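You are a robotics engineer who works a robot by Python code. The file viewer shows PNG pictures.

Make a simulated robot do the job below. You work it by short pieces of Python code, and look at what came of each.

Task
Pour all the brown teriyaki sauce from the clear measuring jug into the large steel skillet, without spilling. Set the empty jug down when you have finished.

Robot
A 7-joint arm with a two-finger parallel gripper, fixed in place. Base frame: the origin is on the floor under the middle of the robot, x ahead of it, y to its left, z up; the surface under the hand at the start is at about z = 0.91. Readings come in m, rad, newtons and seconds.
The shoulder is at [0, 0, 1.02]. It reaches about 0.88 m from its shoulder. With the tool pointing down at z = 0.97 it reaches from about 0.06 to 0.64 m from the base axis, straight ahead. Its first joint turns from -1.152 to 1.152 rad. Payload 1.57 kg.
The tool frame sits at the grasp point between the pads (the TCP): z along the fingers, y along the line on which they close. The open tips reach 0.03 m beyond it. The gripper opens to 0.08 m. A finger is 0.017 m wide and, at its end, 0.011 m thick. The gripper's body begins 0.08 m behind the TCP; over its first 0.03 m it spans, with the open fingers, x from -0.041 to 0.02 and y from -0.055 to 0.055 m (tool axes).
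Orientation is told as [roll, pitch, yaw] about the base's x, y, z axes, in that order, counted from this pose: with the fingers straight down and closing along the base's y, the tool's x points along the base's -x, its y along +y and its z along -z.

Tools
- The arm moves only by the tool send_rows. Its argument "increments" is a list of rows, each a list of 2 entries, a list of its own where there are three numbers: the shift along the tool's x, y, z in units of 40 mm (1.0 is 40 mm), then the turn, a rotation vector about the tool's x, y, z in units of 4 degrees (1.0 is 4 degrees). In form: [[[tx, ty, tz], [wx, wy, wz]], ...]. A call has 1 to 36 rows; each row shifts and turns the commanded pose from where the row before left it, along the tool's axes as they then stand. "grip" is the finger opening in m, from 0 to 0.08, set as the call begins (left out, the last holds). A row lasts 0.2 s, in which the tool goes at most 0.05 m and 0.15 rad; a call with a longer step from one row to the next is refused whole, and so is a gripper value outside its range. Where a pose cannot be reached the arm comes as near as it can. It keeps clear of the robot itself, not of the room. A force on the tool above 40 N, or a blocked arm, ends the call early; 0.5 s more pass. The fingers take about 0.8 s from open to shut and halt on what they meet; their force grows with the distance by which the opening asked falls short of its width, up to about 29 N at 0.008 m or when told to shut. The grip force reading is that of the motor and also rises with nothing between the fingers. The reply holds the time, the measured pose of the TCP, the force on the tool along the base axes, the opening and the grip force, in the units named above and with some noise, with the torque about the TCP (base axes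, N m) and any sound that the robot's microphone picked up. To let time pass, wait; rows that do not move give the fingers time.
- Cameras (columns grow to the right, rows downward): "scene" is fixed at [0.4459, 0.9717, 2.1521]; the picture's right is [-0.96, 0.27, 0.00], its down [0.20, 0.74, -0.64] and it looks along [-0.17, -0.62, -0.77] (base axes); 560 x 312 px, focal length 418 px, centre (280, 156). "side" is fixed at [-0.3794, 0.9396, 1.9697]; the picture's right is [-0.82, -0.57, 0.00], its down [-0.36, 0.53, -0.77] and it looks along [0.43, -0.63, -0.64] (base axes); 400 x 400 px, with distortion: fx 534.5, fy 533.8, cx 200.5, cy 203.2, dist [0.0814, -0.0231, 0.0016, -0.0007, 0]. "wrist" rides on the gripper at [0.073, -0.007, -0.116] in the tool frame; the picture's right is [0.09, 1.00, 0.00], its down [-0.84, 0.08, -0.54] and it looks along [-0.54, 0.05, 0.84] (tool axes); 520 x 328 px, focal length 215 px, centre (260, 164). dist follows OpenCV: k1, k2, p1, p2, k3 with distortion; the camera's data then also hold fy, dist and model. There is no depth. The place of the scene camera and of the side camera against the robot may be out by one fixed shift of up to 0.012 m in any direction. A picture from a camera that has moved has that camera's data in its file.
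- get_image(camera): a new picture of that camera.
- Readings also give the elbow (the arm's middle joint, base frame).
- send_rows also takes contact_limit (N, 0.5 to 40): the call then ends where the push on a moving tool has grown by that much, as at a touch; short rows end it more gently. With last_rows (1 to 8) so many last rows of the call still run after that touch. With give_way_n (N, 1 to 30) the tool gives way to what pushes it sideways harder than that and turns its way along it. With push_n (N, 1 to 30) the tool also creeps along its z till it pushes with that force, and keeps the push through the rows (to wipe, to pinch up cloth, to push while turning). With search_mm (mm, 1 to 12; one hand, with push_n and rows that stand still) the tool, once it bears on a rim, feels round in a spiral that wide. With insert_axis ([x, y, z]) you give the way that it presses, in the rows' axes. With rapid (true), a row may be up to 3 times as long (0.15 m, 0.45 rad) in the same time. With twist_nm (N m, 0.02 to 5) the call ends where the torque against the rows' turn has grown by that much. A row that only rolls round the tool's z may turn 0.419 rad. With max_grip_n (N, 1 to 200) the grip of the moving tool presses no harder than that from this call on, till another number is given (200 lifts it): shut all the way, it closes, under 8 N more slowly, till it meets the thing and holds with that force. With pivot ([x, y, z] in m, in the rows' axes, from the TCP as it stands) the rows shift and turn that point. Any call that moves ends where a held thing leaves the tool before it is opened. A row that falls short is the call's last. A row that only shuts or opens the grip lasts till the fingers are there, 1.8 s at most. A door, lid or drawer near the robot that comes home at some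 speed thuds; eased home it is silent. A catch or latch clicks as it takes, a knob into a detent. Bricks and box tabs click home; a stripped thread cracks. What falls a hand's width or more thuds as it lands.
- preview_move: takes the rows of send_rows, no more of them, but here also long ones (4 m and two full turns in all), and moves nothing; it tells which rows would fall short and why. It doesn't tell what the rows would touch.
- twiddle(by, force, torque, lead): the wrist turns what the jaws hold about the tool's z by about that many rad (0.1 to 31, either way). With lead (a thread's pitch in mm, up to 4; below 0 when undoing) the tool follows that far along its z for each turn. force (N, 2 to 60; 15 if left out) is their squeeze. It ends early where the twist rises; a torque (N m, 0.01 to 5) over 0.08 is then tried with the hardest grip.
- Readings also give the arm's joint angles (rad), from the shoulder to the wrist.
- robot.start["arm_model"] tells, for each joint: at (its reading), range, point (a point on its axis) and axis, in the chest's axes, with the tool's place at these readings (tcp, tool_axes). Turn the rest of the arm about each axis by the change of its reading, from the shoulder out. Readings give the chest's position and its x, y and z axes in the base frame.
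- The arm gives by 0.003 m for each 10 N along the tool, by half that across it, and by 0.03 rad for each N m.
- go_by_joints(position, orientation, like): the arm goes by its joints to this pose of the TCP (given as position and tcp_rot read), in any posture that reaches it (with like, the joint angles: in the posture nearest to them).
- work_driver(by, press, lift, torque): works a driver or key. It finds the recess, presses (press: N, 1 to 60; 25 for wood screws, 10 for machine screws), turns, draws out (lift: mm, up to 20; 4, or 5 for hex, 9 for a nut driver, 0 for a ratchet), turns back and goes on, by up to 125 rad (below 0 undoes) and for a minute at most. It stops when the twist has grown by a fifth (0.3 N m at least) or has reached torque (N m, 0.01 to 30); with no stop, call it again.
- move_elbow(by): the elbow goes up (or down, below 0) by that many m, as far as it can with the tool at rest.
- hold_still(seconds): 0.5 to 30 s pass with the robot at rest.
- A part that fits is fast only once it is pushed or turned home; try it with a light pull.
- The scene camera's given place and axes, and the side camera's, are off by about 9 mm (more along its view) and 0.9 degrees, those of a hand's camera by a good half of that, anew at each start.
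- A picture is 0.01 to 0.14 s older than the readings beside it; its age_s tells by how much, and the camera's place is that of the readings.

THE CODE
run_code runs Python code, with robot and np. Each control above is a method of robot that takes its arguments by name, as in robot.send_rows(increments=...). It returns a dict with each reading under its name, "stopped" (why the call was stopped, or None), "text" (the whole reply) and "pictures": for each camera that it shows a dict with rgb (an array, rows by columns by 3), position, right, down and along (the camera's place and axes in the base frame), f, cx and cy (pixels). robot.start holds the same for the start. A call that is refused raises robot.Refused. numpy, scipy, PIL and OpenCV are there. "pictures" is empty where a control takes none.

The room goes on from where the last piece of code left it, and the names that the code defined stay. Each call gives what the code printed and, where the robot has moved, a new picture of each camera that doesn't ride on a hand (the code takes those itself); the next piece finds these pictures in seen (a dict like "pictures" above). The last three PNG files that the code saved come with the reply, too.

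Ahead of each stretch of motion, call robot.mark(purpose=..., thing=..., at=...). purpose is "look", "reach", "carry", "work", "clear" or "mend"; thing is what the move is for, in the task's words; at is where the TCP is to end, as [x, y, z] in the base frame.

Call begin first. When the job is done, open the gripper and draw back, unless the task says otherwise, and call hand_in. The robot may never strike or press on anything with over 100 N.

Request:
begin()

```text
The code runs in /workdir/runs/start0.
clock: 0.0
position: [0.1978, 0.2492, 1.2821]
tcp_rot: [0.002, 0.0, 0.001]
wrist_force: [1.2, -0.4, -0.2]
torque: [0.01, -0.01, -0.01]
gripper_width: 0.08
finger_force: 0.0
joint angles: [-0.899, 0.103, -0.094, 1.255, 0.0, 1.878, 0.901]
elbow: [0.0306, 0.0388, 1.3863]
chest position: [0.0001, 0.0004, 1.0193]
chest axes: [[1.0, -0.0002, 0.0], [0.0002, 1.0, 0.0], [0.0, 0.0, 1.0]]
at 0 s; pictures: scene, side
```

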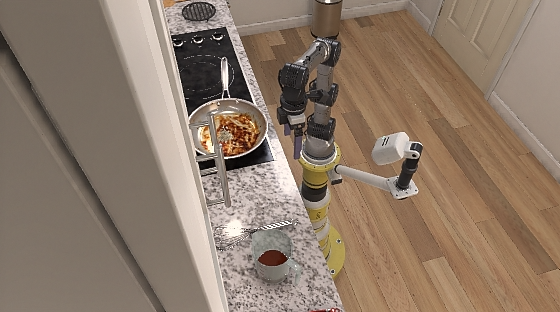

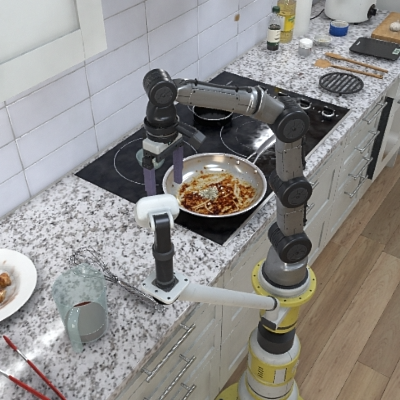

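```python
from PIL import Image
import json
s=robot.start
print({k:v for k,v in s.items() if k not in('pictures','text')})
for k,p in s['pictures'].items():
    print(k,{a:b for a,b in p.items() if a!='rgb'},p['rgb'].shape)
def save(p,name,box=None,k=3):
    im=Image.fromarray(np.asarray(p['rgb']).astype(np.uint8))
    if box: im=im.crop(box)
    im=im.resize((int(im.width*k),int(im.height*k)),Image.BICUBIC); im.save(name)
w=robot.get_image(camera='wrist')
print(w.keys())
print(w['text'])
W0=w['pictures']['wrist']
print({a:b for a,b in W0.items() if a!='rgb'})
save(W0,'w.png',k=2.5)
save(s['pictures']['scene'],'sc.png',k=2.5)
save(s['pictures']['side'],'si.png',k=3)
```

```text
{'stopped': None, 'clock': 0.0, 'position': [0.1978, 0.2492, 1.2821], 'tcp_rot': [0.002, 0.0, 0.001], 'wrist_force': [1.2, -0.4, -0.2], 'torque': [0.01, -0.01, -0.01], 'gripper_width': 0.08, 'finger_force': 0.0, 'joint angles': [-0.899, 0.103, -0.094, 1.255, 0.0, 1.878, 0.901], 'elbow': [0.0306, 0.0388, 1.3863], 'chest position': [0.0001, 0.0004, 1.0193], 'chest axes': [[1.0, -0.0002, 0.0], [0.0002, 1.0, 0.0], [0.0, 0.0, 1.0]], 'arm_model': {'at': [-0.89937, 0.10263, -0.09442, 1.25507, 0.00052, 1.87728, 0.90024], 'range': [[-1.11701, 1.11701], [-1.46608, 2.05949], [-0.45379, 1.65806], [0.03491, 2.56563], [-2.86234, 2.86234], [-2.00713, 2.00713], [-3.00197, 3.00197]], 'point': [[0.0, 0.0, -0.118], [0.0, 0.0, 0.0], [0.0118, 0.0148, 0.1838], [0.0306, 0.0385, 0.3684], [0.0803, 0.101, 0.4238], [0.1974, 0.2484, 0.4835], [0.1974, 0.2485, 0.4175]], 'axis': [[0.0, 0.0, -1.0], [-0.7829, 0.6221, 0.0], [-0.7829, 0.6221, 0.0], [-0.7829, 0.6221, 0.0], [0.593, 0.7462, 0.3025], [-0.783, 0.622, 0.0006], [0.0001, 0.001, -1.0]], 'slides': [False, False, False, False, False, False, False], 'tcp': [0.1974, 0.2486, 0.2625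], 'tool_axes': [[-1.0, 0.0007, -0.0001], [0.0007, 1.0, 0.001], [0.0001, 0.001, -1.0]]}}
scene {'position': array([0.4459, 0.9717, 2.1521]), 'right': array([-0.9639,  0.2661,  0.    ]), 'down': array([ 0.204 ,  0.7389, -0.6422]), 'along': array([-0.1709, -0.619 , -0.7666]), 'f': 418.3, 'cx': 280.0, 'cy': 156.0, 'age_s': 0.04} (312, 560, 3)
wrist {'position': array([0.1244, 0.2418, 1.3987]), 'right': array([-9.170e-02,  9.958e-01,  8.000e-04]), 'down': array([0.8367, 0.0766, 0.5423]), 'along': array([ 0.5399,  0.0504, -0.8402]), 'f': 215.4, 'cx': 260.0, 'cy': 164.0, 'age_s': 0.053} (328, 520, 3)
side {'position': array([-0.3794,  0.9396,  1.9697]), 'right': array([-0.8243, -0.5662,  0.    ]), 'down': array([-0.3638,  0.5296, -0.7663]), 'along': array([ 0.4339, -0.6316, -0.6425]), 'f': 534.5, 'cx': 200.5, 'cy': 203.2, 'fy': 533.8, 'dist': array([ 0.0814, -0.0231,  0.0016, -0.0007,  0.    ]), 'model': 'radial', 'age_s': 0.033} (400, 400, 3)
dict_keys(['stopped', 'text', 'taken', 'pictures'])
taken
{'position': array([0.1244, 0.2418, 1.3987]), 'right': array([-9.170e-02,  9.958e-01,  8.000e-04]), 'down': array([0.8367, 0.0766, 0.5423]), 'along': array([ 0.5399,  0.0504, -0.8402]), 'f': 215.4, 'cx': 260.0, 'cy': 164.0, 'age_s': 0.053}
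at 0 s; pictures: w.png, sc.png, si.png
```

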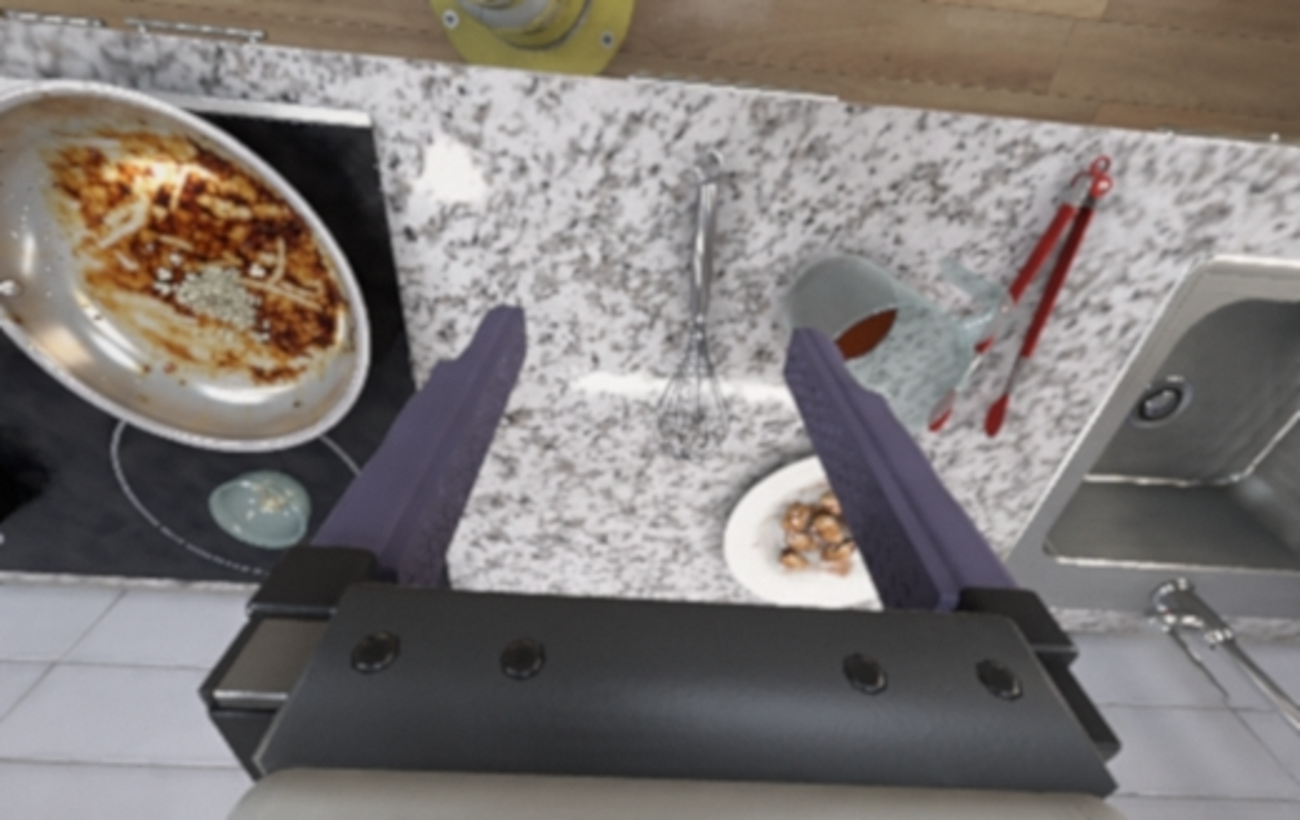

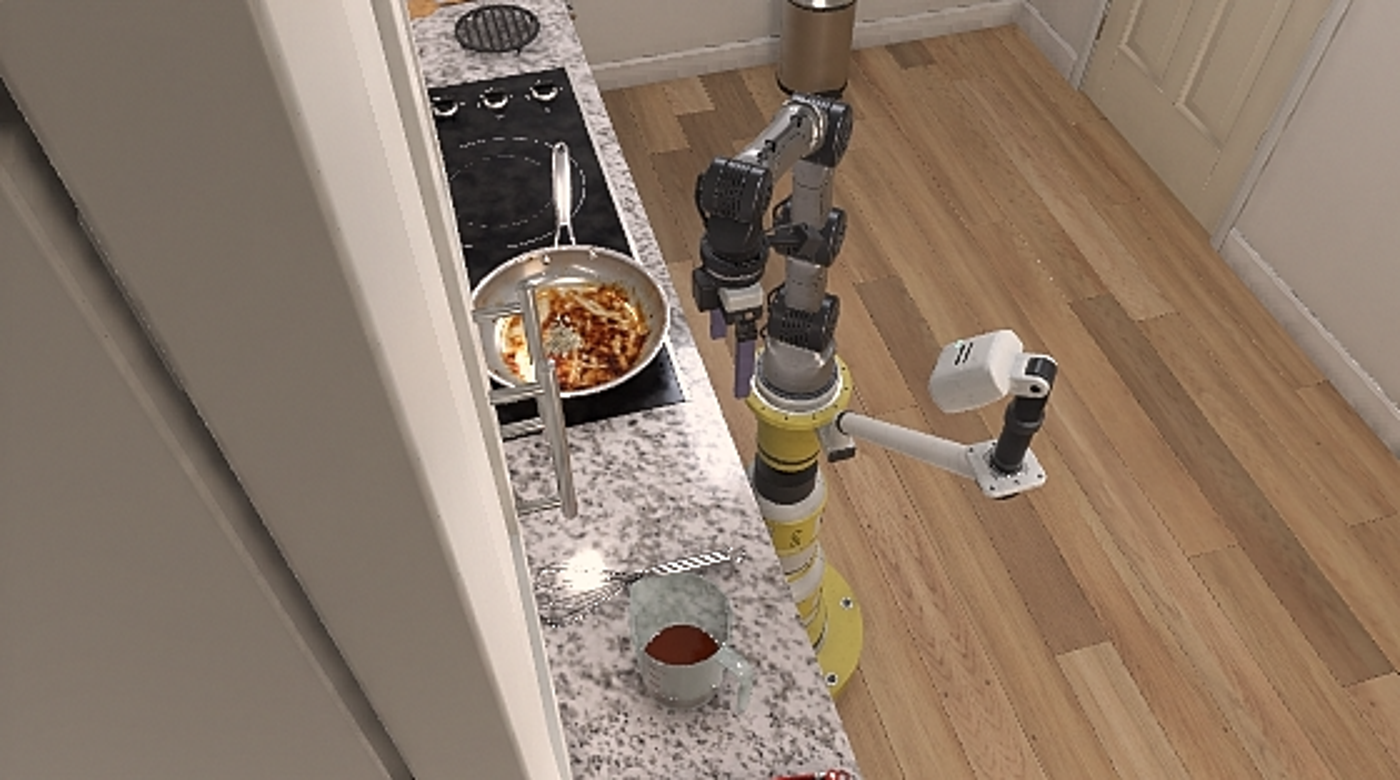

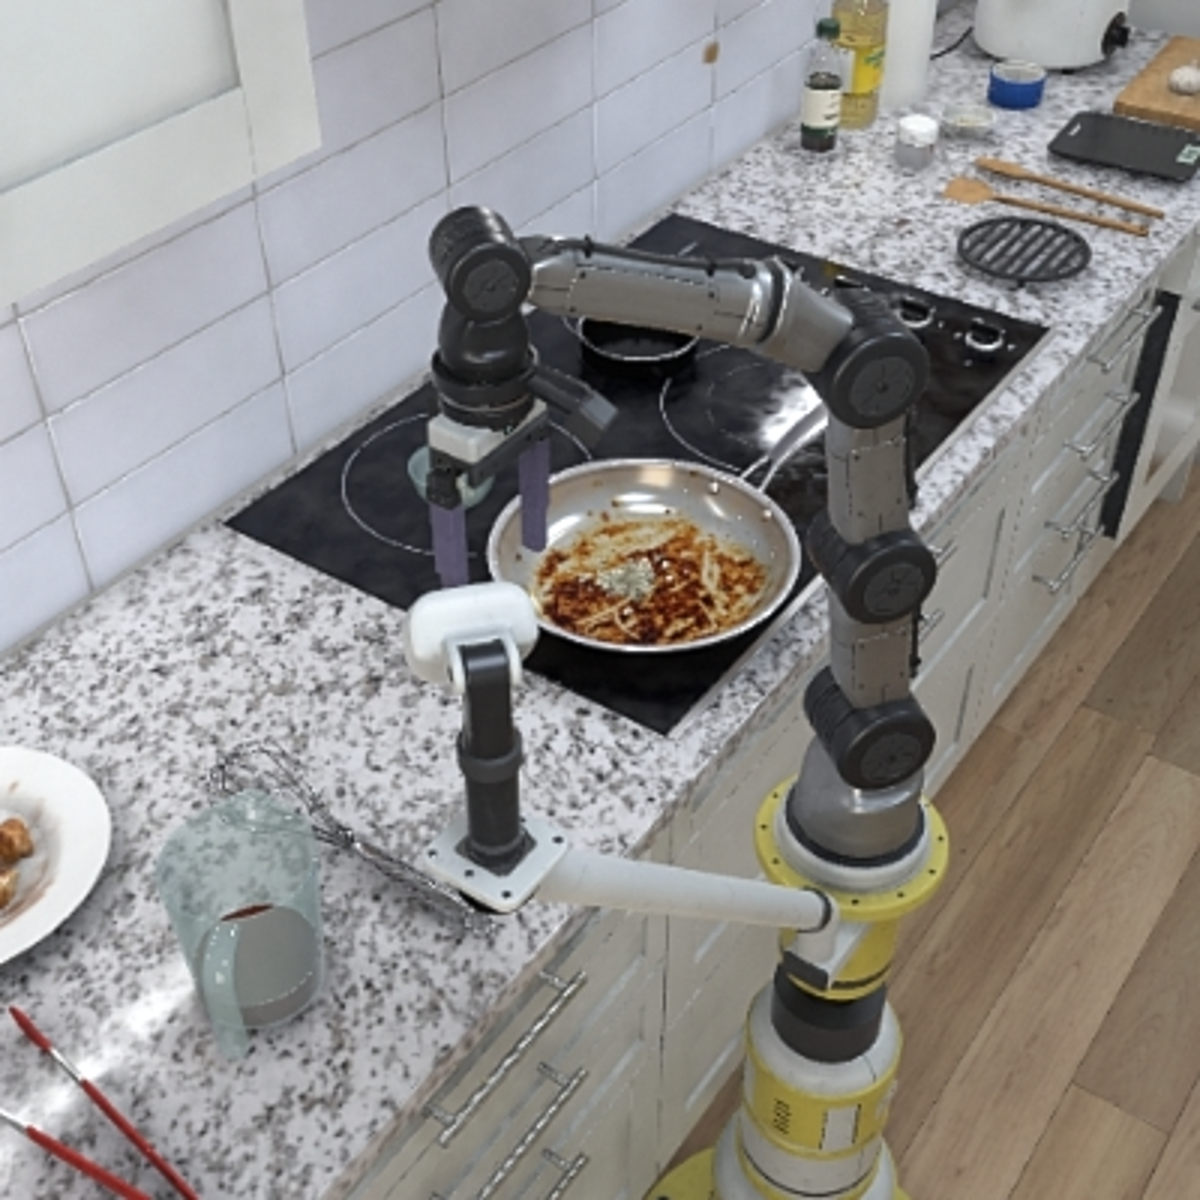

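```python
import cv2
def grab(cam,n=8):
    ps=[robot.get_image(camera=cam)['pictures'][cam] for i in range(n)]
    p=dict(ps[-1]); p['rgb']=np.mean([q['rgb'].astype(float) for q in ps],0)
    for k in('position','right','down','along'): p[k]=np.mean([q[k] for q in ps],0)
    return p
SC=grab('scene');SI=grab('side');W0=grab('wrist')
def proj(p,X):
    X=np.atleast_2d(X)-p['position']
    z=X@p['along'];x=X@p['right']/z;y=X@p['down']/z
    if 'dist' in p:
        k1,k2,p1,p2,k3=p['dist'];r2=x*x+y*y;c=1+k1*r2+k2*r2**2+k3*r2**3
        x,y=x*c+2*p1*x*y+p2*(r2+2*x*x),y*c+p1*(r2+2*y*y)+2*p2*x*y
    return np.c_[p['f']*x+p['cx'],p.get('fy',p['f'])*y+p['cy']]
def ray(p,u,v):
    x=(u-p['cx'])/p['f'];y=(v-p['cy'])/p.get('fy',p['f'])
    if 'dist' in p:
        x,y=cv2.undistortPoints(np.array([[[x,y]]],float),np.eye(3),np.array(p['dist']))[0,0]
    d=p['along']+x*p['right']+y*p['down'];return d/np.linalg.norm(d)
def onz(p,u,v,z):
    d=ray(p,u,v);return p['position']+d*(z-p['position'][2])/d[2]
def tri(obs):
    A=np.zeros((3,3));b=np.zeros(3)
    for p,u,v in obs:
        d=ray(p,u,v);M=np.eye(3)-np.outer(d,d);A+=M;b+=M@p['position']
    X=np.linalg.solve(A,b)
    return X,[np.round(proj(p,X)[0]-[u,v],1) for p,u,v in obs]
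from PIL import ImageDraw
def zoom(p,name,box,k,curves=(),grid=10,gain=None):
    a=np.clip(p['rgb'],0,255).astype(np.uint8)
    im=Image.fromarray(a).crop(box);im=im.resize((im.width*k,im.height*k),Image.LANCZOS)
    d=ImageDraw.Draw(im)
    if grid:
        for u in range((box[0]//grid+1)*grid,box[2],grid):
            d.line([((u-box[0])*k,0),((u-box[0])*k,8)],fill='yellow');d.text(((u-box[0])*k+2,8),str(u),fill='blue')
        for v in range((box[1]//grid+1)*grid,box[3],grid):
            d.line([(0,(v-box[1])*k),(8,(v-box[1])*k)],fill='yellow');d.text((10,(v-box[1])*k-4),str(v),fill='blue')
    for X,c in curves:
        q=(proj(p,X)-box[:2])*k
        for a_,b_ in q: d.ellipse([a_-1.2,b_-1.2,a_+1.2,b_+1.2],fill=c)
    im.save(name)
zoom(SC,'sc.png',(230,210,320,300),11)
zoom(SI,'si.png',(30,245,140,365),9)
zoom(W0,'w.png',(300,85,420,190),9)
```

```text
at 0 s; pictures: sc.png, si.png, w.png
```

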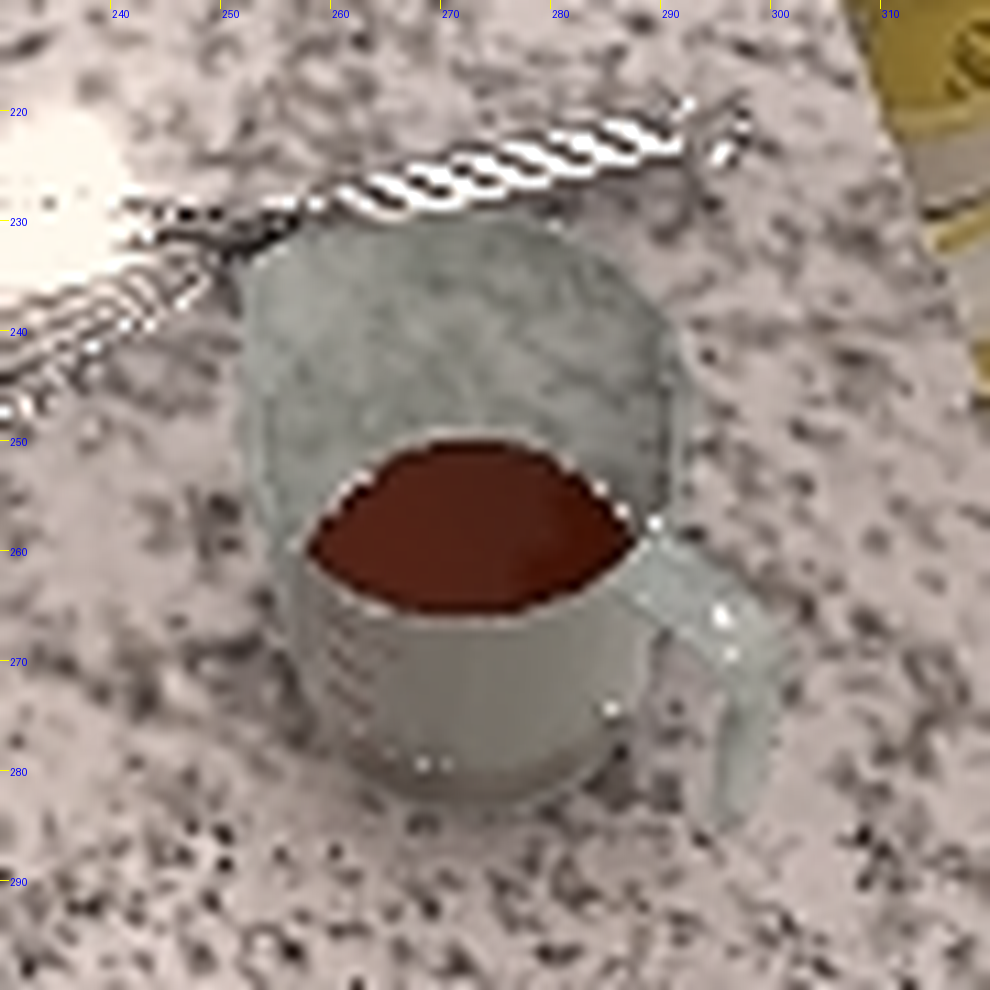

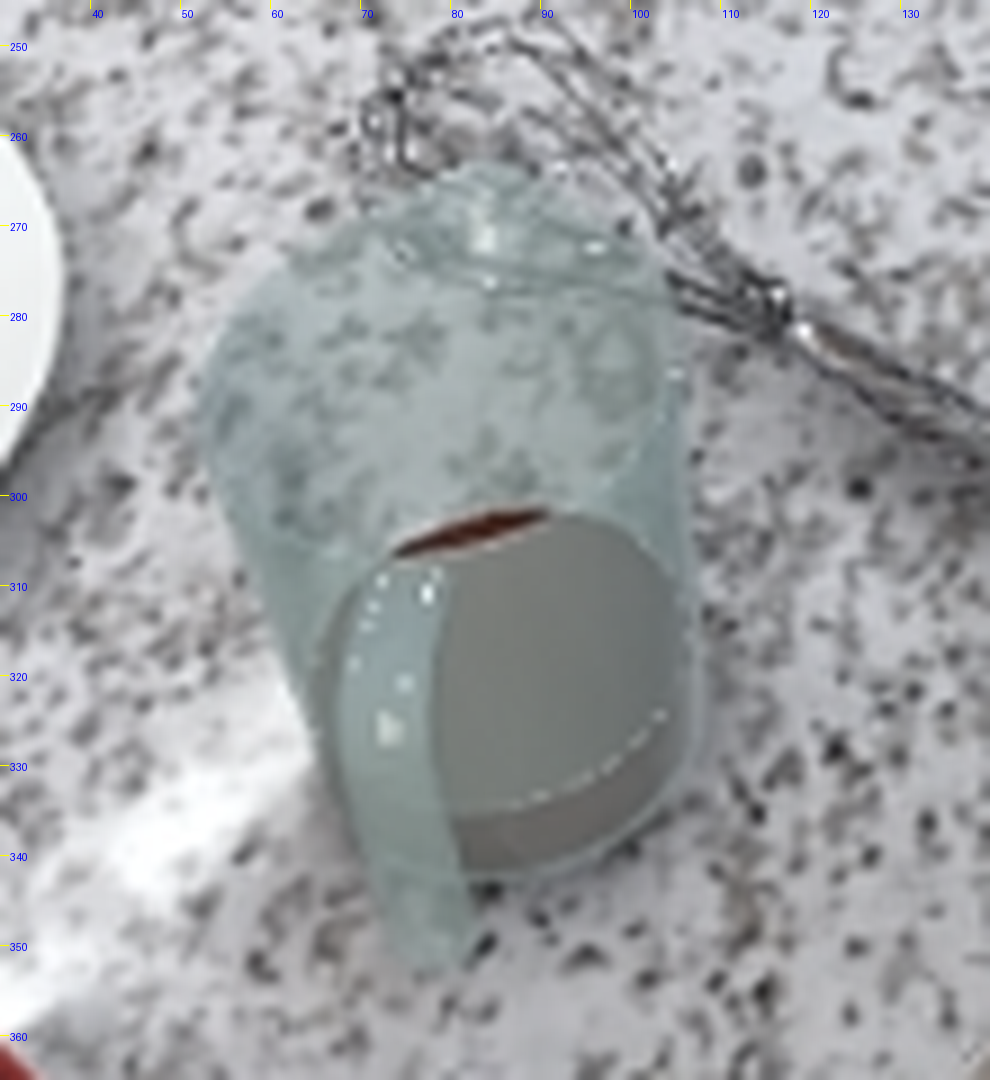

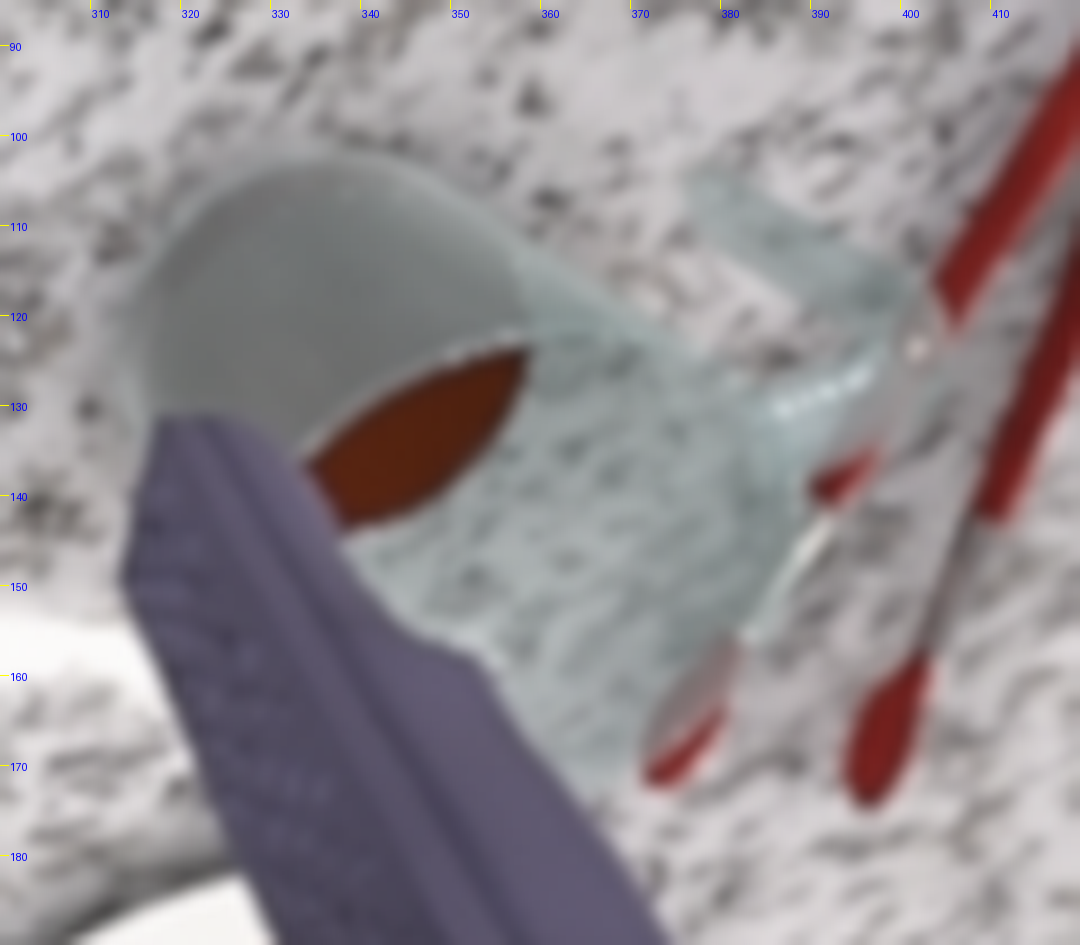

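```python
def ortho(p,z=0.91,xr=(0.1,0.85),yr=(-0.4,0.8),res=0.002):
    xs=np.arange(xr[1],xr[0],-res);ys=np.arange(yr[1],yr[0],-res)
    Y,X=np.meshgrid(ys,xs);P=np.c_[X.ravel(),Y.ravel(),np.full(X.size,z)]
    q=proj(p,P)-0.5
    return cv2.remap(p['rgb'].astype(np.float32),q[:,0].reshape(X.shape).astype(np.float32),q[:,1].reshape(X.shape).astype(np.float32),cv2.INTER_CUBIC),xs,ys
for p,n in((SC,'sc'),(SI,'si'),(W0,'w')):
    o,xs,ys=ortho(p,res=0.001)
    im=Image.fromarray(np.clip(o,0,255).astype(np.uint8));d=ImageDraw.Draw(im)
    for x in np.arange(0.1,0.85,0.1):
        for y in np.arange(-0.4,0.8,0.1):
            u=(0.8-y)*1000;v=(0.85-x)*1000;d.ellipse([u-2,v-2,u+2,v+2],fill='lime');d.text((u+3,v),'%.1f,%.1f'%(x,y),fill='blue')
    im.save(n+'.png')
```

```text
at 0 s; pictures: sc.png, si.png, w.png
```

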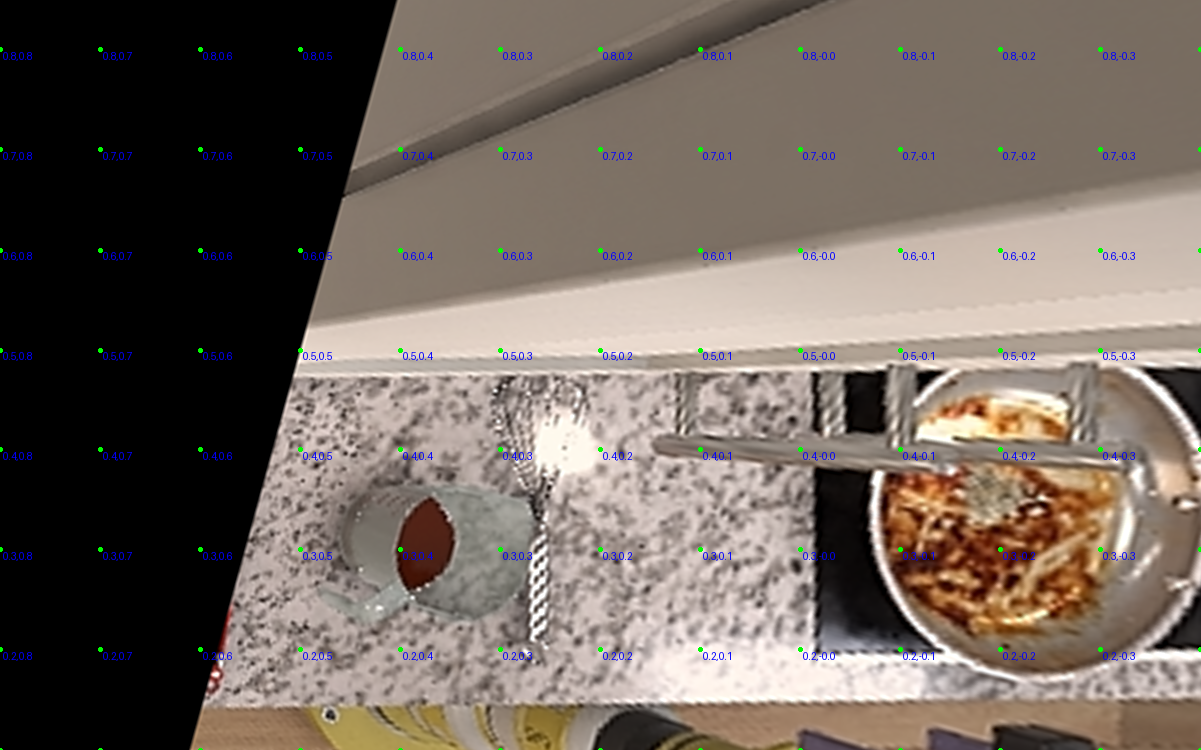

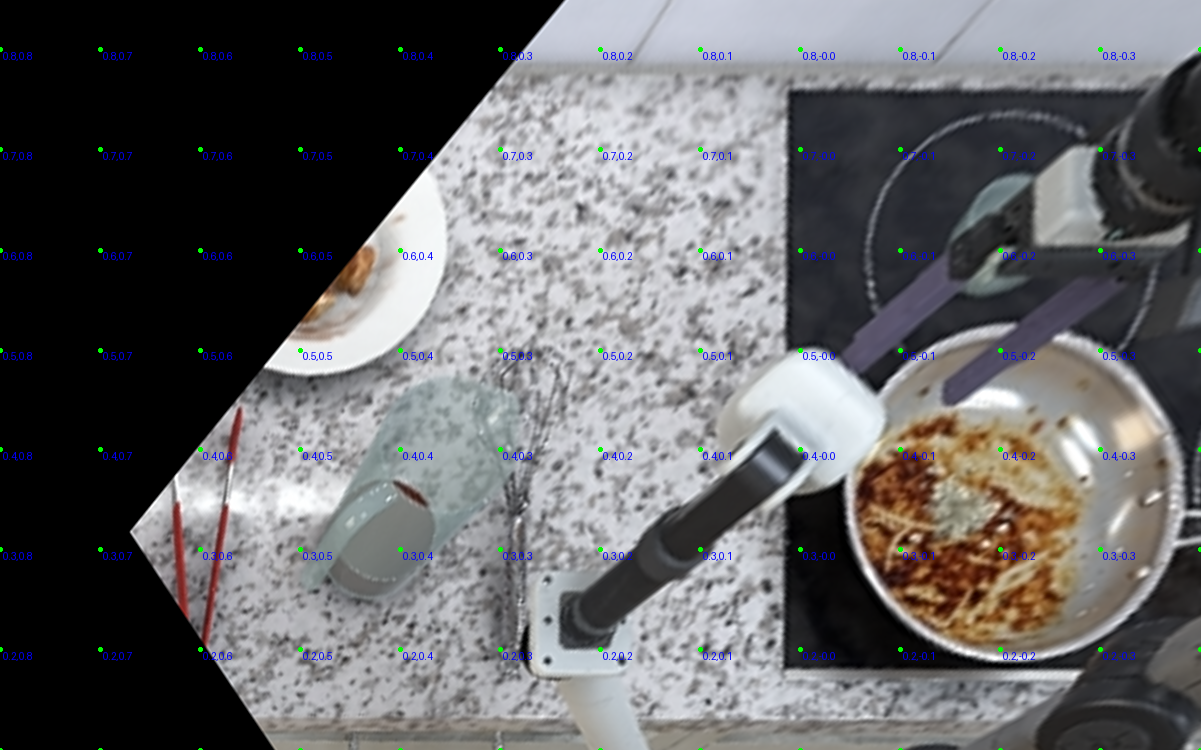

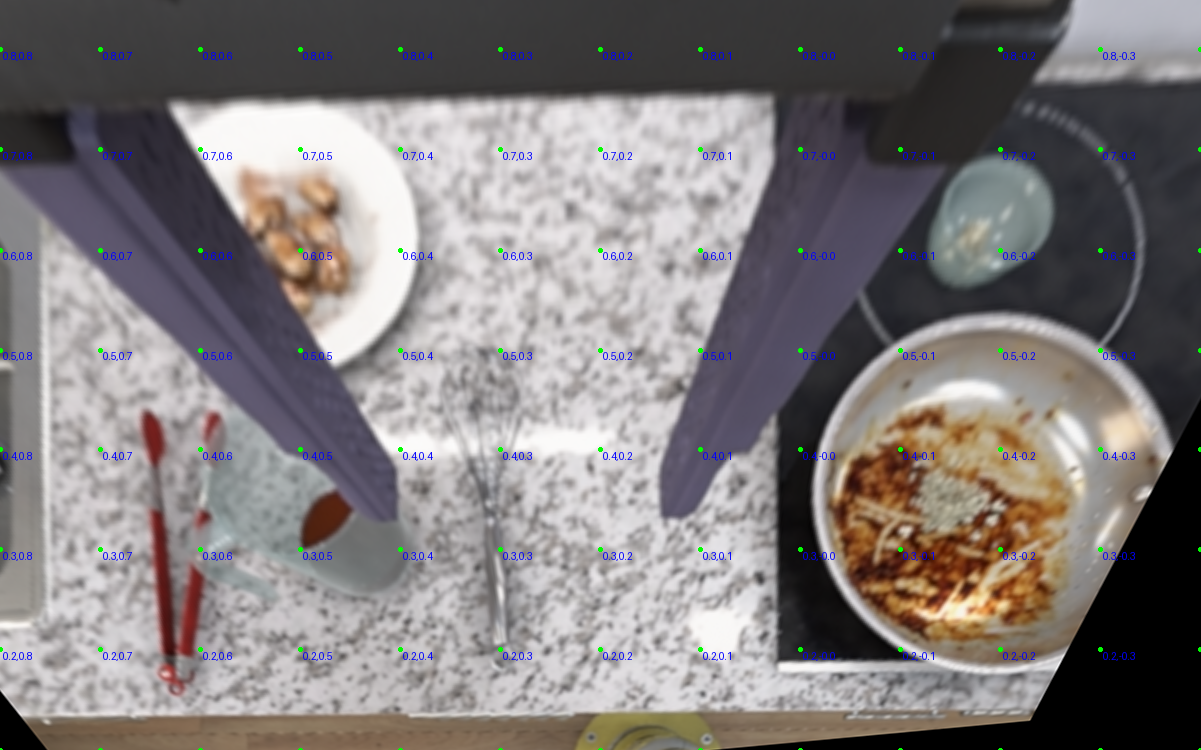

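```python
def gray(o):
    g=o.mean(2).astype(np.float32);return cv2.GaussianBlur(g,(0,0),1.2)-cv2.GaussianBlur(g,(0,0),7)
def matches(pa,pb,z=0.91,res=0.002,h=14,sr=24,thr=0.7,xr=(0.1,0.85),yr=(-0.9,0.8),step=14):
    A,xs,ys=ortho(pa,z,xr,yr,res);B,_,_=ortho(pb,z,xr,yr,res)
    ma=A.mean(2)>1;mb=B.mean(2)>1
    ga=gray(A);gb=gray(B);out=[]
    gb=np.pad(gb,sr)
    for i in range(h,ga.shape[0]-h,step):
        for j in range(h,ga.shape[1]-h,step):
            if not ma[i-h:i+h+1,j-h:j+h+1].all():continue
            T=ga[i-h:i+h+1,j-h:j+h+1]
            if T.std()<5:continue
            r=cv2.matchTemplate(gb[i-h:i+h+1+2*sr,j-h:j+h+1+2*sr],T,cv2.TM_CCOEFF_NORMED)
            _,m,_,(b,a)=cv2.minMaxLoc(r)
            if m<thr or min(a,b)<1 or max(a,b)>=2*sr:continue
            r2=r.copy();r2[max(a-4,0):a+5,max(b-4,0):b+5]=-1
            if r2.max()>m-0.2:continue
            da=(r[a-1,b]-r[a+1,b])/2/(r[a-1,b]-2*m+r[a+1,b]);db=(r[a,b-1]-r[a,b+1])/2/(r[a,b-1]-2*m+r[a,b+1])
            Pa=np.array([xs[i],ys[j],z]);Pb=Pa-np.array([a+da-sr,b+db-sr,0])*res
            out.append(np.r_[proj(pa,Pa)[0],proj(pb,Pb)[0],Pa[:2],(Pb-Pa)[:2],m])
    return np.array(out)
np.set_printoptions(precision=4,suppress=True,linewidth=160)
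M1=matches(W0,SI);M2=matches(W0,SC,sr=30);M3=matches(SI,SC)
for M in(M1,M2,M3):print(len(M));print(M[::3,4:])
zoom(SC,'sc.png',(265,60,365,190),8)
zoom(SI,'si.png',(125,110,225,210),9)
```

```text
238
[[ 0.71    0.548  -0.0278 -0.016   0.9972]
 [ 0.71    0.24   -0.0011 -0.0121  0.7907]
 [ 0.71    0.156  -0.003  -0.0135  0.8589]
 [ 0.71    0.072  -0.004  -0.0139  0.9343]
 [ 0.682   0.296  -0.0001 -0.011   0.927 ]
 [ 0.682   0.212  -0.0017 -0.0121  0.9212]
 [ 0.682   0.128  -0.0028 -0.0133  0.948 ]
 [ 0.654   0.492   0.014   0.042   0.8697]
 [ 0.654   0.268  -0.0008 -0.0113  0.9196]
 [ 0.654   0.184  -0.0026 -0.0121  0.9444]
 [ 0.654   0.1    -0.0036 -0.013   0.956 ]
 [ 0.626   0.296  -0.0009 -0.0103  0.9389]
 [ 0.626   0.212  -0.0021 -0.0113  0.9652]
 [ 0.626   0.128  -0.0039 -0.0125  0.9453]
 [ 0.598   0.548   0.004   0.0396  1.    ]
 [ 0.598   0.296  -0.0011 -0.0103  0.9362]
 [ 0.598   0.212  -0.0025 -0.0111  0.9535]
 [ 0.598   0.128  -0.0043 -0.012   0.9573]
 [ 0.57    0.324  -0.0013 -0.0097  0.9339]
 [ 0.57    0.24   -0.0025 -0.0101  0.9675]
 [ 0.57    0.156  -0.0038 -0.0114  0.9466]
 [ 0.542   0.688  -0.032  -0.016   1.    ]
 [ 0.542   0.268  -0.0023 -0.0098  0.96  ]
 [ 0.542   0.184  -0.0039 -0.0105  0.9527]
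 [ 0.542  -0.292  -0.0092 -0.0145  0.9095]
 [ 0.514   0.24   -0.0028 -0.0098  0.9002]
 [ 0.514   0.156  -0.0045 -0.0104  0.9667]
 [ 0.486   0.352  -0.0012 -0.0081  0.7302]
 [ 0.486   0.212  -0.0042 -0.0096  0.9403]
 [ 0.458   0.408  -0.0019 -0.007   0.7847]
 [ 0.458   0.268  -0.003  -0.0078  0.7261]
 [ 0.458   0.184  -0.0045 -0.0095  0.9538]
 [ 0.458  -0.236  -0.0075 -0.0135  0.9397]
 [ 0.43    0.352  -0.0028 -0.0061  0.7024]
 [ 0.43    0.156  -0.0051 -0.0086  0.8127]
 [ 0.43   -0.152  -0.0102 -0.0122  0.895 ]
 [ 0.43   -0.236  -0.0086 -0.013   0.8954]
 [ 0.43   -0.32   -0.0004 -0.0085  0.9321]
 [ 0.402   0.184  -0.0055 -0.0081  0.8528]
 [ 0.402  -0.124  -0.008  -0.0121  0.9589]
 [ 0.402  -0.208  -0.0095 -0.0118  0.9732]
 [ 0.374   0.744   0.0283  0.0059  0.8008]
 [ 0.374   0.212  -0.0052 -0.008   0.8718]
 [ 0.374  -0.096  -0.0073 -0.0116  0.9072]
 [ 0.374  -0.18   -0.0085 -0.0107  0.9131]
 [ 0.346   0.716   0.032   0.0399  1.    ]
 [ 0.346   0.184  -0.0052 -0.0073  0.8877]
 [ 0.346  -0.152  -0.0072 -0.0114  0.8361]
 [ 0.346  -0.236  -0.0092 -0.0101  0.9687]
 [ 0.318   0.24   -0.005  -0.0067  0.9363]
 [ 0.318  -0.124  -0.0073 -0.0109  0.8926]
 [ 0.318  -0.208  -0.0084 -0.01    0.9324]
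 [ 0.29    0.744   0.002   0.014   0.9877]
 [ 0.29    0.1    -0.0079 -0.0067  0.7097]
 [ 0.29   -0.096  -0.0062 -0.0118  0.8354]
 [ 0.29   -0.18   -0.0079 -0.0096  0.9807]
 [ 0.29   -0.264  -0.0092 -0.0087  0.8589]
 [ 0.262   0.548  -0.0024 -0.0024  0.712 ]
 [ 0.262   0.408  -0.0037 -0.0045  0.855 ]
 [ 0.262   0.1    -0.0079 -0.0067  0.7581]
 [ 0.262   0.016  -0.0081 -0.0067  0.9642]
 [ 0.262  -0.208  -0.0087 -0.0089  0.9511]
 [ 0.234   0.52   -0.0025 -0.0026  0.9365]
 [ 0.234   0.436  -0.0033 -0.0035  0.9325]
 [ 0.234   0.352  -0.0044 -0.0044  0.9573]
 [ 0.234  -0.208  -0.0071 -0.0086  0.8263]
 [ 0.206   0.52   -0.0027 -0.0023  0.9831]
 [ 0.206   0.436  -0.0034 -0.0033  0.9699]
 [ 0.206   0.352  -0.0046 -0.0043  0.9648]
 [ 0.206   0.044  -0.008  -0.0064  0.9209]
 [ 0.178   0.52   -0.0026 -0.0024  0.9447]
 [ 0.178   0.436  -0.0035 -0.003   0.9529]
 [ 0.178   0.352  -0.0048 -0.004   0.9742]
 [ 0.178   0.128  -0.0076 -0.0053  0.91  ]
 [ 0.178   0.044  -0.0081 -0.0064  0.9391]
 [ 0.15    0.464  -0.0043 -0.0022  0.8676]
 [ 0.15    0.38   -0.0039 -0.0037  0.7818]
 [ 0.15    0.128  -0.0079 -0.0049  0.9339]
 [ 0.15    0.044  -0.0083 -0.0053  0.9326]
 [ 0.15   -0.04   -0.0092 -0.0054  0.7621]]
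128
[[ 0.794   0.492   0.0303  0.0279  0.9737]
 [ 0.654   0.604  -0.0298 -0.028   0.7554]
 [ 0.57    0.632  -0.0574 -0.026   0.788 ]
 [ 0.43    0.352   0.0154 -0.0249  0.7416]
 [ 0.374   0.352   0.0141 -0.026   0.7999]
 [ 0.346   0.352   0.0134 -0.0261  0.774 ]
 [ 0.346   0.184   0.0134 -0.0326  0.9352]
 [ 0.346  -0.124   0.0079 -0.0429  0.7393]
 [ 0.346  -0.236   0.0088 -0.0456  0.8678]
 [ 0.318   0.184   0.0126 -0.0324  0.9686]
 [ 0.318  -0.068   0.0089 -0.0428  0.9509]
 [ 0.318  -0.152   0.0079 -0.0447  0.8497]
 [ 0.318  -0.236   0.0088 -0.0446  0.9246]
 [ 0.29    0.184   0.0117 -0.0323  0.9702]
 [ 0.29    0.1     0.0122 -0.0353  0.9623]
 [ 0.29   -0.068   0.0084 -0.0432  0.9532]
 [ 0.29   -0.152   0.0082 -0.044   0.9422]
 [ 0.29   -0.236   0.0082 -0.0447  0.9262]
 [ 0.262   0.52    0.0099 -0.0205  0.7246]
 [ 0.262   0.184   0.011  -0.032   0.9459]
 [ 0.262   0.1     0.0117 -0.0352  0.8248]
 [ 0.262   0.016   0.0116 -0.0371  0.9485]
 [ 0.262  -0.152   0.0081 -0.0438  0.8743]
 [ 0.262  -0.236   0.0079 -0.0453  0.8321]
 [ 0.234   0.492   0.0098 -0.0219  0.9184]
 [ 0.234   0.24    0.0102 -0.0306  0.9557]
 [ 0.234   0.156   0.0108 -0.0334  0.9399]
 [ 0.234  -0.124   0.0079 -0.0437  0.7769]
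 [ 0.206   0.52    0.009  -0.0216  0.9568]
 [ 0.206   0.436   0.0091 -0.0245  0.9342]
 [ 0.206   0.352   0.0096 -0.0274  0.8422]
 [ 0.206   0.184   0.0097 -0.0325  0.9484]
 [ 0.206   0.044   0.0089 -0.0372  0.7682]
 [ 0.178   0.632   0.035   0.05    1.    ]
 [ 0.178   0.492   0.0083 -0.0224  0.9766]
 [ 0.178   0.408   0.0085 -0.0255  0.9611]
 [ 0.178   0.324   0.0084 -0.0278  0.8307]
 [ 0.178   0.24    0.0081 -0.0308  0.9531]
 [ 0.178   0.156   0.0098 -0.0335  0.7397]
 [ 0.15    0.66    0.036   0.0339  1.    ]
 [ 0.15    0.52    0.0077 -0.0217  0.8824]
 [ 0.15    0.436   0.0082 -0.0246  0.8805]
 [ 0.15    0.296   0.0114 -0.032   0.8734]]
107
[[ 0.766   0.016  -0.04    0.0203  0.7034]
 [ 0.43    0.436   0.0161 -0.0163  0.7676]
 [ 0.43    0.212   0.0188 -0.022   0.7941]
 [ 0.402   0.492   0.0154 -0.0159  0.8805]
 [ 0.402   0.352   0.0179 -0.0184  0.9389]
 [ 0.374   0.212   0.0195 -0.0236  0.7201]
 [ 0.346   0.24    0.018  -0.0237  0.7279]
 [ 0.346  -0.096   0.0163 -0.0309  0.7724]
 [ 0.318   0.52    0.0142 -0.0172  0.7545]
 [ 0.318   0.184   0.0199 -0.0248  0.7546]
 [ 0.318  -0.152   0.016  -0.0328  0.751 ]
 [ 0.318  -0.236   0.0179 -0.0356  0.9381]
 [ 0.29    0.324   0.0156 -0.022   0.7437]
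 [ 0.29   -0.124   0.0154 -0.0322  0.881 ]
 [ 0.29   -0.208   0.0168 -0.035   0.9236]
 [ 0.262   0.548   0.0122 -0.0174  0.802 ]
 [ 0.262   0.324   0.0155 -0.0228  0.812 ]
 [ 0.262   0.044   0.0199 -0.0298  0.9724]
 [ 0.262  -0.152   0.0156 -0.0345  0.9617]
 [ 0.262  -0.236   0.0169 -0.036   0.9286]
 [ 0.234   0.52    0.0119 -0.0183  0.9748]
 [ 0.234   0.324   0.0154 -0.0234  0.8111]
 [ 0.234   0.044   0.0192 -0.0304  0.951 ]
 [ 0.234  -0.208   0.0151 -0.036   0.7624]
 [ 0.206   0.52    0.0117 -0.0191  0.9708]
 [ 0.206   0.436   0.0124 -0.0205  0.9355]
 [ 0.206   0.352   0.0143 -0.0228  0.7949]
 [ 0.206   0.128   0.0174 -0.0288  0.8801]
 [ 0.206   0.044   0.0183 -0.0308  0.8748]
 [ 0.178   0.464   0.0119 -0.0205  0.9833]
 [ 0.178   0.38    0.0127 -0.0224  0.9605]
 [ 0.178   0.128   0.0167 -0.0287  0.8277]
 [ 0.178   0.044   0.0175 -0.0309  0.7733]
 [ 0.15    0.464   0.0126 -0.0213  0.8073]
 [ 0.15    0.38    0.0136 -0.0235  0.8565]
 [ 0.15    0.296   0.0149 -0.0252  0.8718]]
at 0 s; pictures: sc.png, si.png
```

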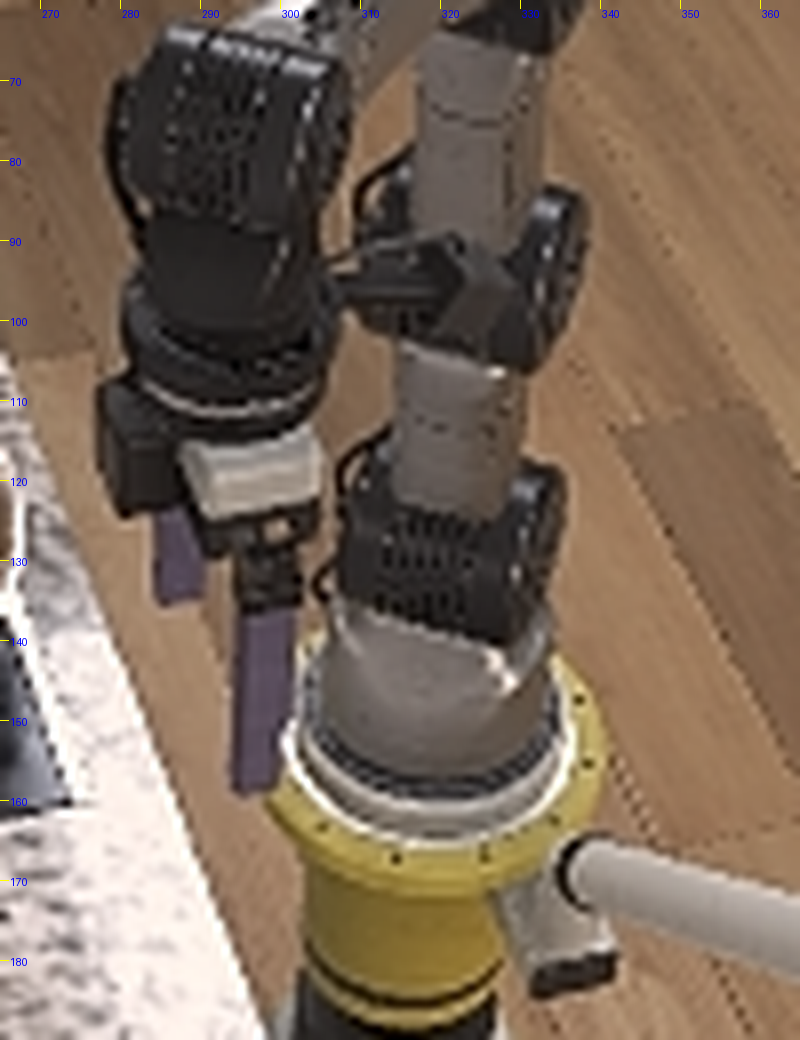

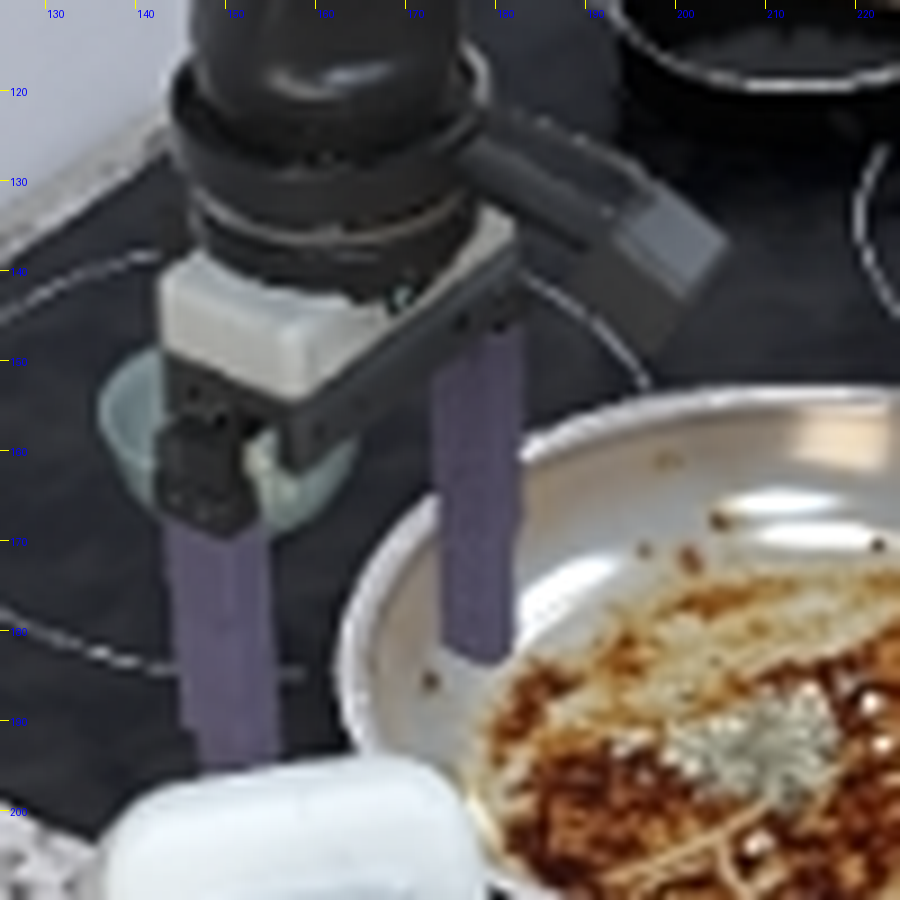

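```python
from scipy.spatial.transform import Rotation as Rot
from scipy.optimize import least_squares
R0=np.diag([-1.,1,-1])
def Rof(r): return Rot.from_euler('xyz',r['tcp_rot']).as_matrix()@R0
def corr(p,c):
    q=dict(p);A=np.c_[p['right'],p['down'],p['along']]
    q['position']=p['position']+A@c[:3];B=A@Rot.from_rotvec(c[3:6]).as_matrix()
    q['right'],q['down'],q['along']=B.T;return q
def rays(p,uv):
    x=np.c_[(uv[:,0]-p['cx'])/p['f'],(uv[:,1]-p['cy'])/p.get('fy',p['f'])]
    if 'dist' in p: x=cv2.undistortPoints(x[:,None,:].copy(),np.eye(3),np.array(p['dist']))[:,0]
    return p['along']+x[:,:1]*p['right']+x[:,1:]*p['down']
def onzs(p,uv,z):
    d=rays(p,np.array(uv,float));return p['position']+d*((z-p['position'][2])/d[:,2])[:,None]
def clean(M):
    M=M[(M[:,5]>0.04)&(M[:,4]>0.17)&(M[:,8]>0.82)&(M[:,8]<0.99)]
    med=np.median(M[:,6:8],0);return M[np.linalg.norm(M[:,6:8]-med,axis=1)<0.012]
m1,m2,m3=map(clean,(M1,M2,M3))
T0=np.array([0.1975,0.2488,1.2823])
anch=[(1,T0+[0,-0.04,-0.03],(287.5,135.2)),(1,T0+[0,0.049,-0.03],(296.8,159)),(2,T0+[0,-0.04,-0.03],(177,182.7)),
 (0,T0+[0,-0.04,-0.03],(210,131.5)),(0,T0+[0,0.04,-0.03],(315.4,140.5))]
for i,X,uv in anch: print(proj((W0,SC,SI)[i],X)[0],uv)
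def res(v):
    c=[corr(p,v[6*i:6*i+6]) for i,p in enumerate((W0,SC,SI))];z=v[18];r=[]
    for M,a,b in((m1,0,2),(m2,0,1),(m3,2,1)):
        r.append(((onzs(c[a],M[:,:2],z)-onzs(c[b],M[:,2:4],z))[:,:2]/0.0008).ravel())
    for i,X,uv in anch:r.append((proj(c[i],X)[0]-uv)/(1.5 if i==0 else 0.7))
    r.append(v[:18]/np.r_[[0.003]*3,[0.005]*3,[0.008]*3,[0.01]*3,[0.008]*3,[0.01]*3]);r.append([(z-0.91)/0.006])
    return np.concatenate(r)
o=least_squares(res,np.r_[np.zeros(18),0.91],loss='soft_l1',f_scale=2,x_scale=0.01);V=o.x
print(V[:18].reshape(3,6),V[18],np.std(o.fun),o.fun[-29:-19])
cW,cSC,cSI=V[:6],V[6:12],V[12:18];ZC=V[18]
w0,sc,si=corr(W0,cW),corr(SC,cSC),corr(SI,cSI)
print('spout',tri([(sc,252.3,234.2),(si,85,263.3)]))
print('handle end',tri([(sc,295.5,284.3),(si,78,351.5),(w0,378,105)]))
print('handle root',tri([(sc,287,261),(si,76,307),(w0,384,133)]))
print('head',tri([(sc,390,148),(si,157,208)]),tri([(sc,403,188),(si,166,288)]))
print('cab handle',onz(sc,228,206,1.5))
```

```text
[292.65   143.3139] (287.5, 135.2)
[301.8754 166.639 ] (296.8, 159)
[172.3435 181.7308] (177, 182.7)
[206.8471 136.1954] (210, 131.5)
[312.2454 144.8831] (315.4, 140.5)
[[-0.0027  0.0028 -0.0025 -0.0027  0.0035  0.0044]
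 [ 0.0024  0.0092  0.0097 -0.0108  0.009   0.0023]
 [-0.0002 -0.0061 -0.0011 -0.0033 -0.0083 -0.0072]] 0.9096708539150076 0.35151962964660355 [ 0.8353  0.3647  0.846  -0.2869  0.092  -0.2106  0.2079  0.7259 -0.8651  0.2101]
spout (array([0.3521, 0.3753, 1.0458]), [array([-0. , -0.2]), array([-0.2,  0.3])])
handle end (array([0.2553, 0.5133, 0.9365]), [array([ 1. , -0.3]), array([0.4, 0.9]), array([-0.9,  2.2])])
handle root (array([0.275 , 0.4813, 1.0433]), [array([ 0.8, -0.8]), array([-0.4,  1.5]), array([-1.1,  2. ])])
head (array([0.0403, 0.4609, 1.4331]), [array([-0. , -0.2]), array([-0.2,  0.2])]) (array([-0.0029,  0.5002,  1.3133]), [array([0.1, 0.4]), array([ 0.3, -0.5])])
cab handle [0.419  0.5571 1.5   ]
at 0 s; pictures: none, as the robot has not moved
```

```python
def circ(c,r,n=90):
    t=np.linspace(0,2*np.pi,n);return np.c_[c[0]+r*np.cos(t),c[1]+r*np.sin(t),np.full(n,c[2])]
def zz(box,k,pts): return np.array(pts,float)/k+box[:2]
bsc,bsi,bw=(230,210,320,300),(30,245,140,365),(300,85,420,190)
def fitc(obs,x0,z=None):
    def f(v):
        return np.concatenate([np.linalg.norm(onzs(p,uv,z or v[2])[:,:2]-v[:2],axis=1)-v[3] for p,uv in obs])
    o=least_squares(f,x0);return o.x,np.abs(o.fun).max()
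rim=fitc([(sc,zz(bsc,11,[(305,550),(380,605),(470,617),(560,597),(637,540)])),(si,zz(bsi,9,[(392,555),(470,545),(550,512)])),(w0,zz(bw,9,[(305,465),(400,392),(528,345)]))],[0.31,0.43,1.04,0.06])
print('rim inner',rim)
rimo=fitc([(sc,zz(bsc,11,[(470,208),(600,250),(680,335),(697,410),(237,420)])),(si,zz(bsi,9,[(197,420),(225,320),(300,248),(660,275),(690,350)])),(w0,zz(bw,9,[(805,470),(780,580),(700,700)]))],[0.31,0.43,1.04,0.06])
print('rim outer',rimo)
liq=fitc([(sc,zz(bsc,11,[(305,550),(370,477),(475,438),(570,465),(637,540)])),(si,zz(bsi,9,[(392,555),(470,517),(550,510),(640,555),(320,650)])),(w0,zz(bw,9,[(345,533),(440,495),(510,420),(530,345),(510,270)]))],[0.31,0.43,0.95,0.05])
print('liq',liq)
base=fitc([(sc,zz(bsc,11,[(340,745),(400,792),(480,808),(570,785),(625,735)])),(si,zz(bsi,9,[(500,885),(600,860),(680,785),(702,710)])),(w0,zz(bw,9,[(130,330),(175,230),(260,168),(350,152)]))],[0.31,0.43,0.912,0.05],z=0.912)
print('base',base)
cv=[(circ(rim[0],rim[0][3]),'red'),(circ(rimo[0],rimo[0][3]),'orange'),(circ(liq[0],liq[0][3]),'blue'),(circ(base[0],base[0][3]),'lime')]
zoom(sc,'sc.png',bsc,11,cv);zoom(si,'si.png',bsi,9,cv);zoom(w0,'w.png',bw,9,cv)
```

```text
rim inner (array([0.3077, 0.438 , 1.0503, 0.0545]), np.float64(0.0006251860902041287))
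rim outer (array([0.3075, 0.4364, 1.0509, 0.0601]), np.float64(0.00238508801101444))
liq (array([0.3066, 0.4372, 0.9417, 0.0479]), np.float64(0.0029713386219686125))
base (array([0.3047, 0.4383, 0.9058, 0.0481]), np.float64(0.0015916834827442577))
at 0 s; pictures: sc.png, si.png, w.png
```

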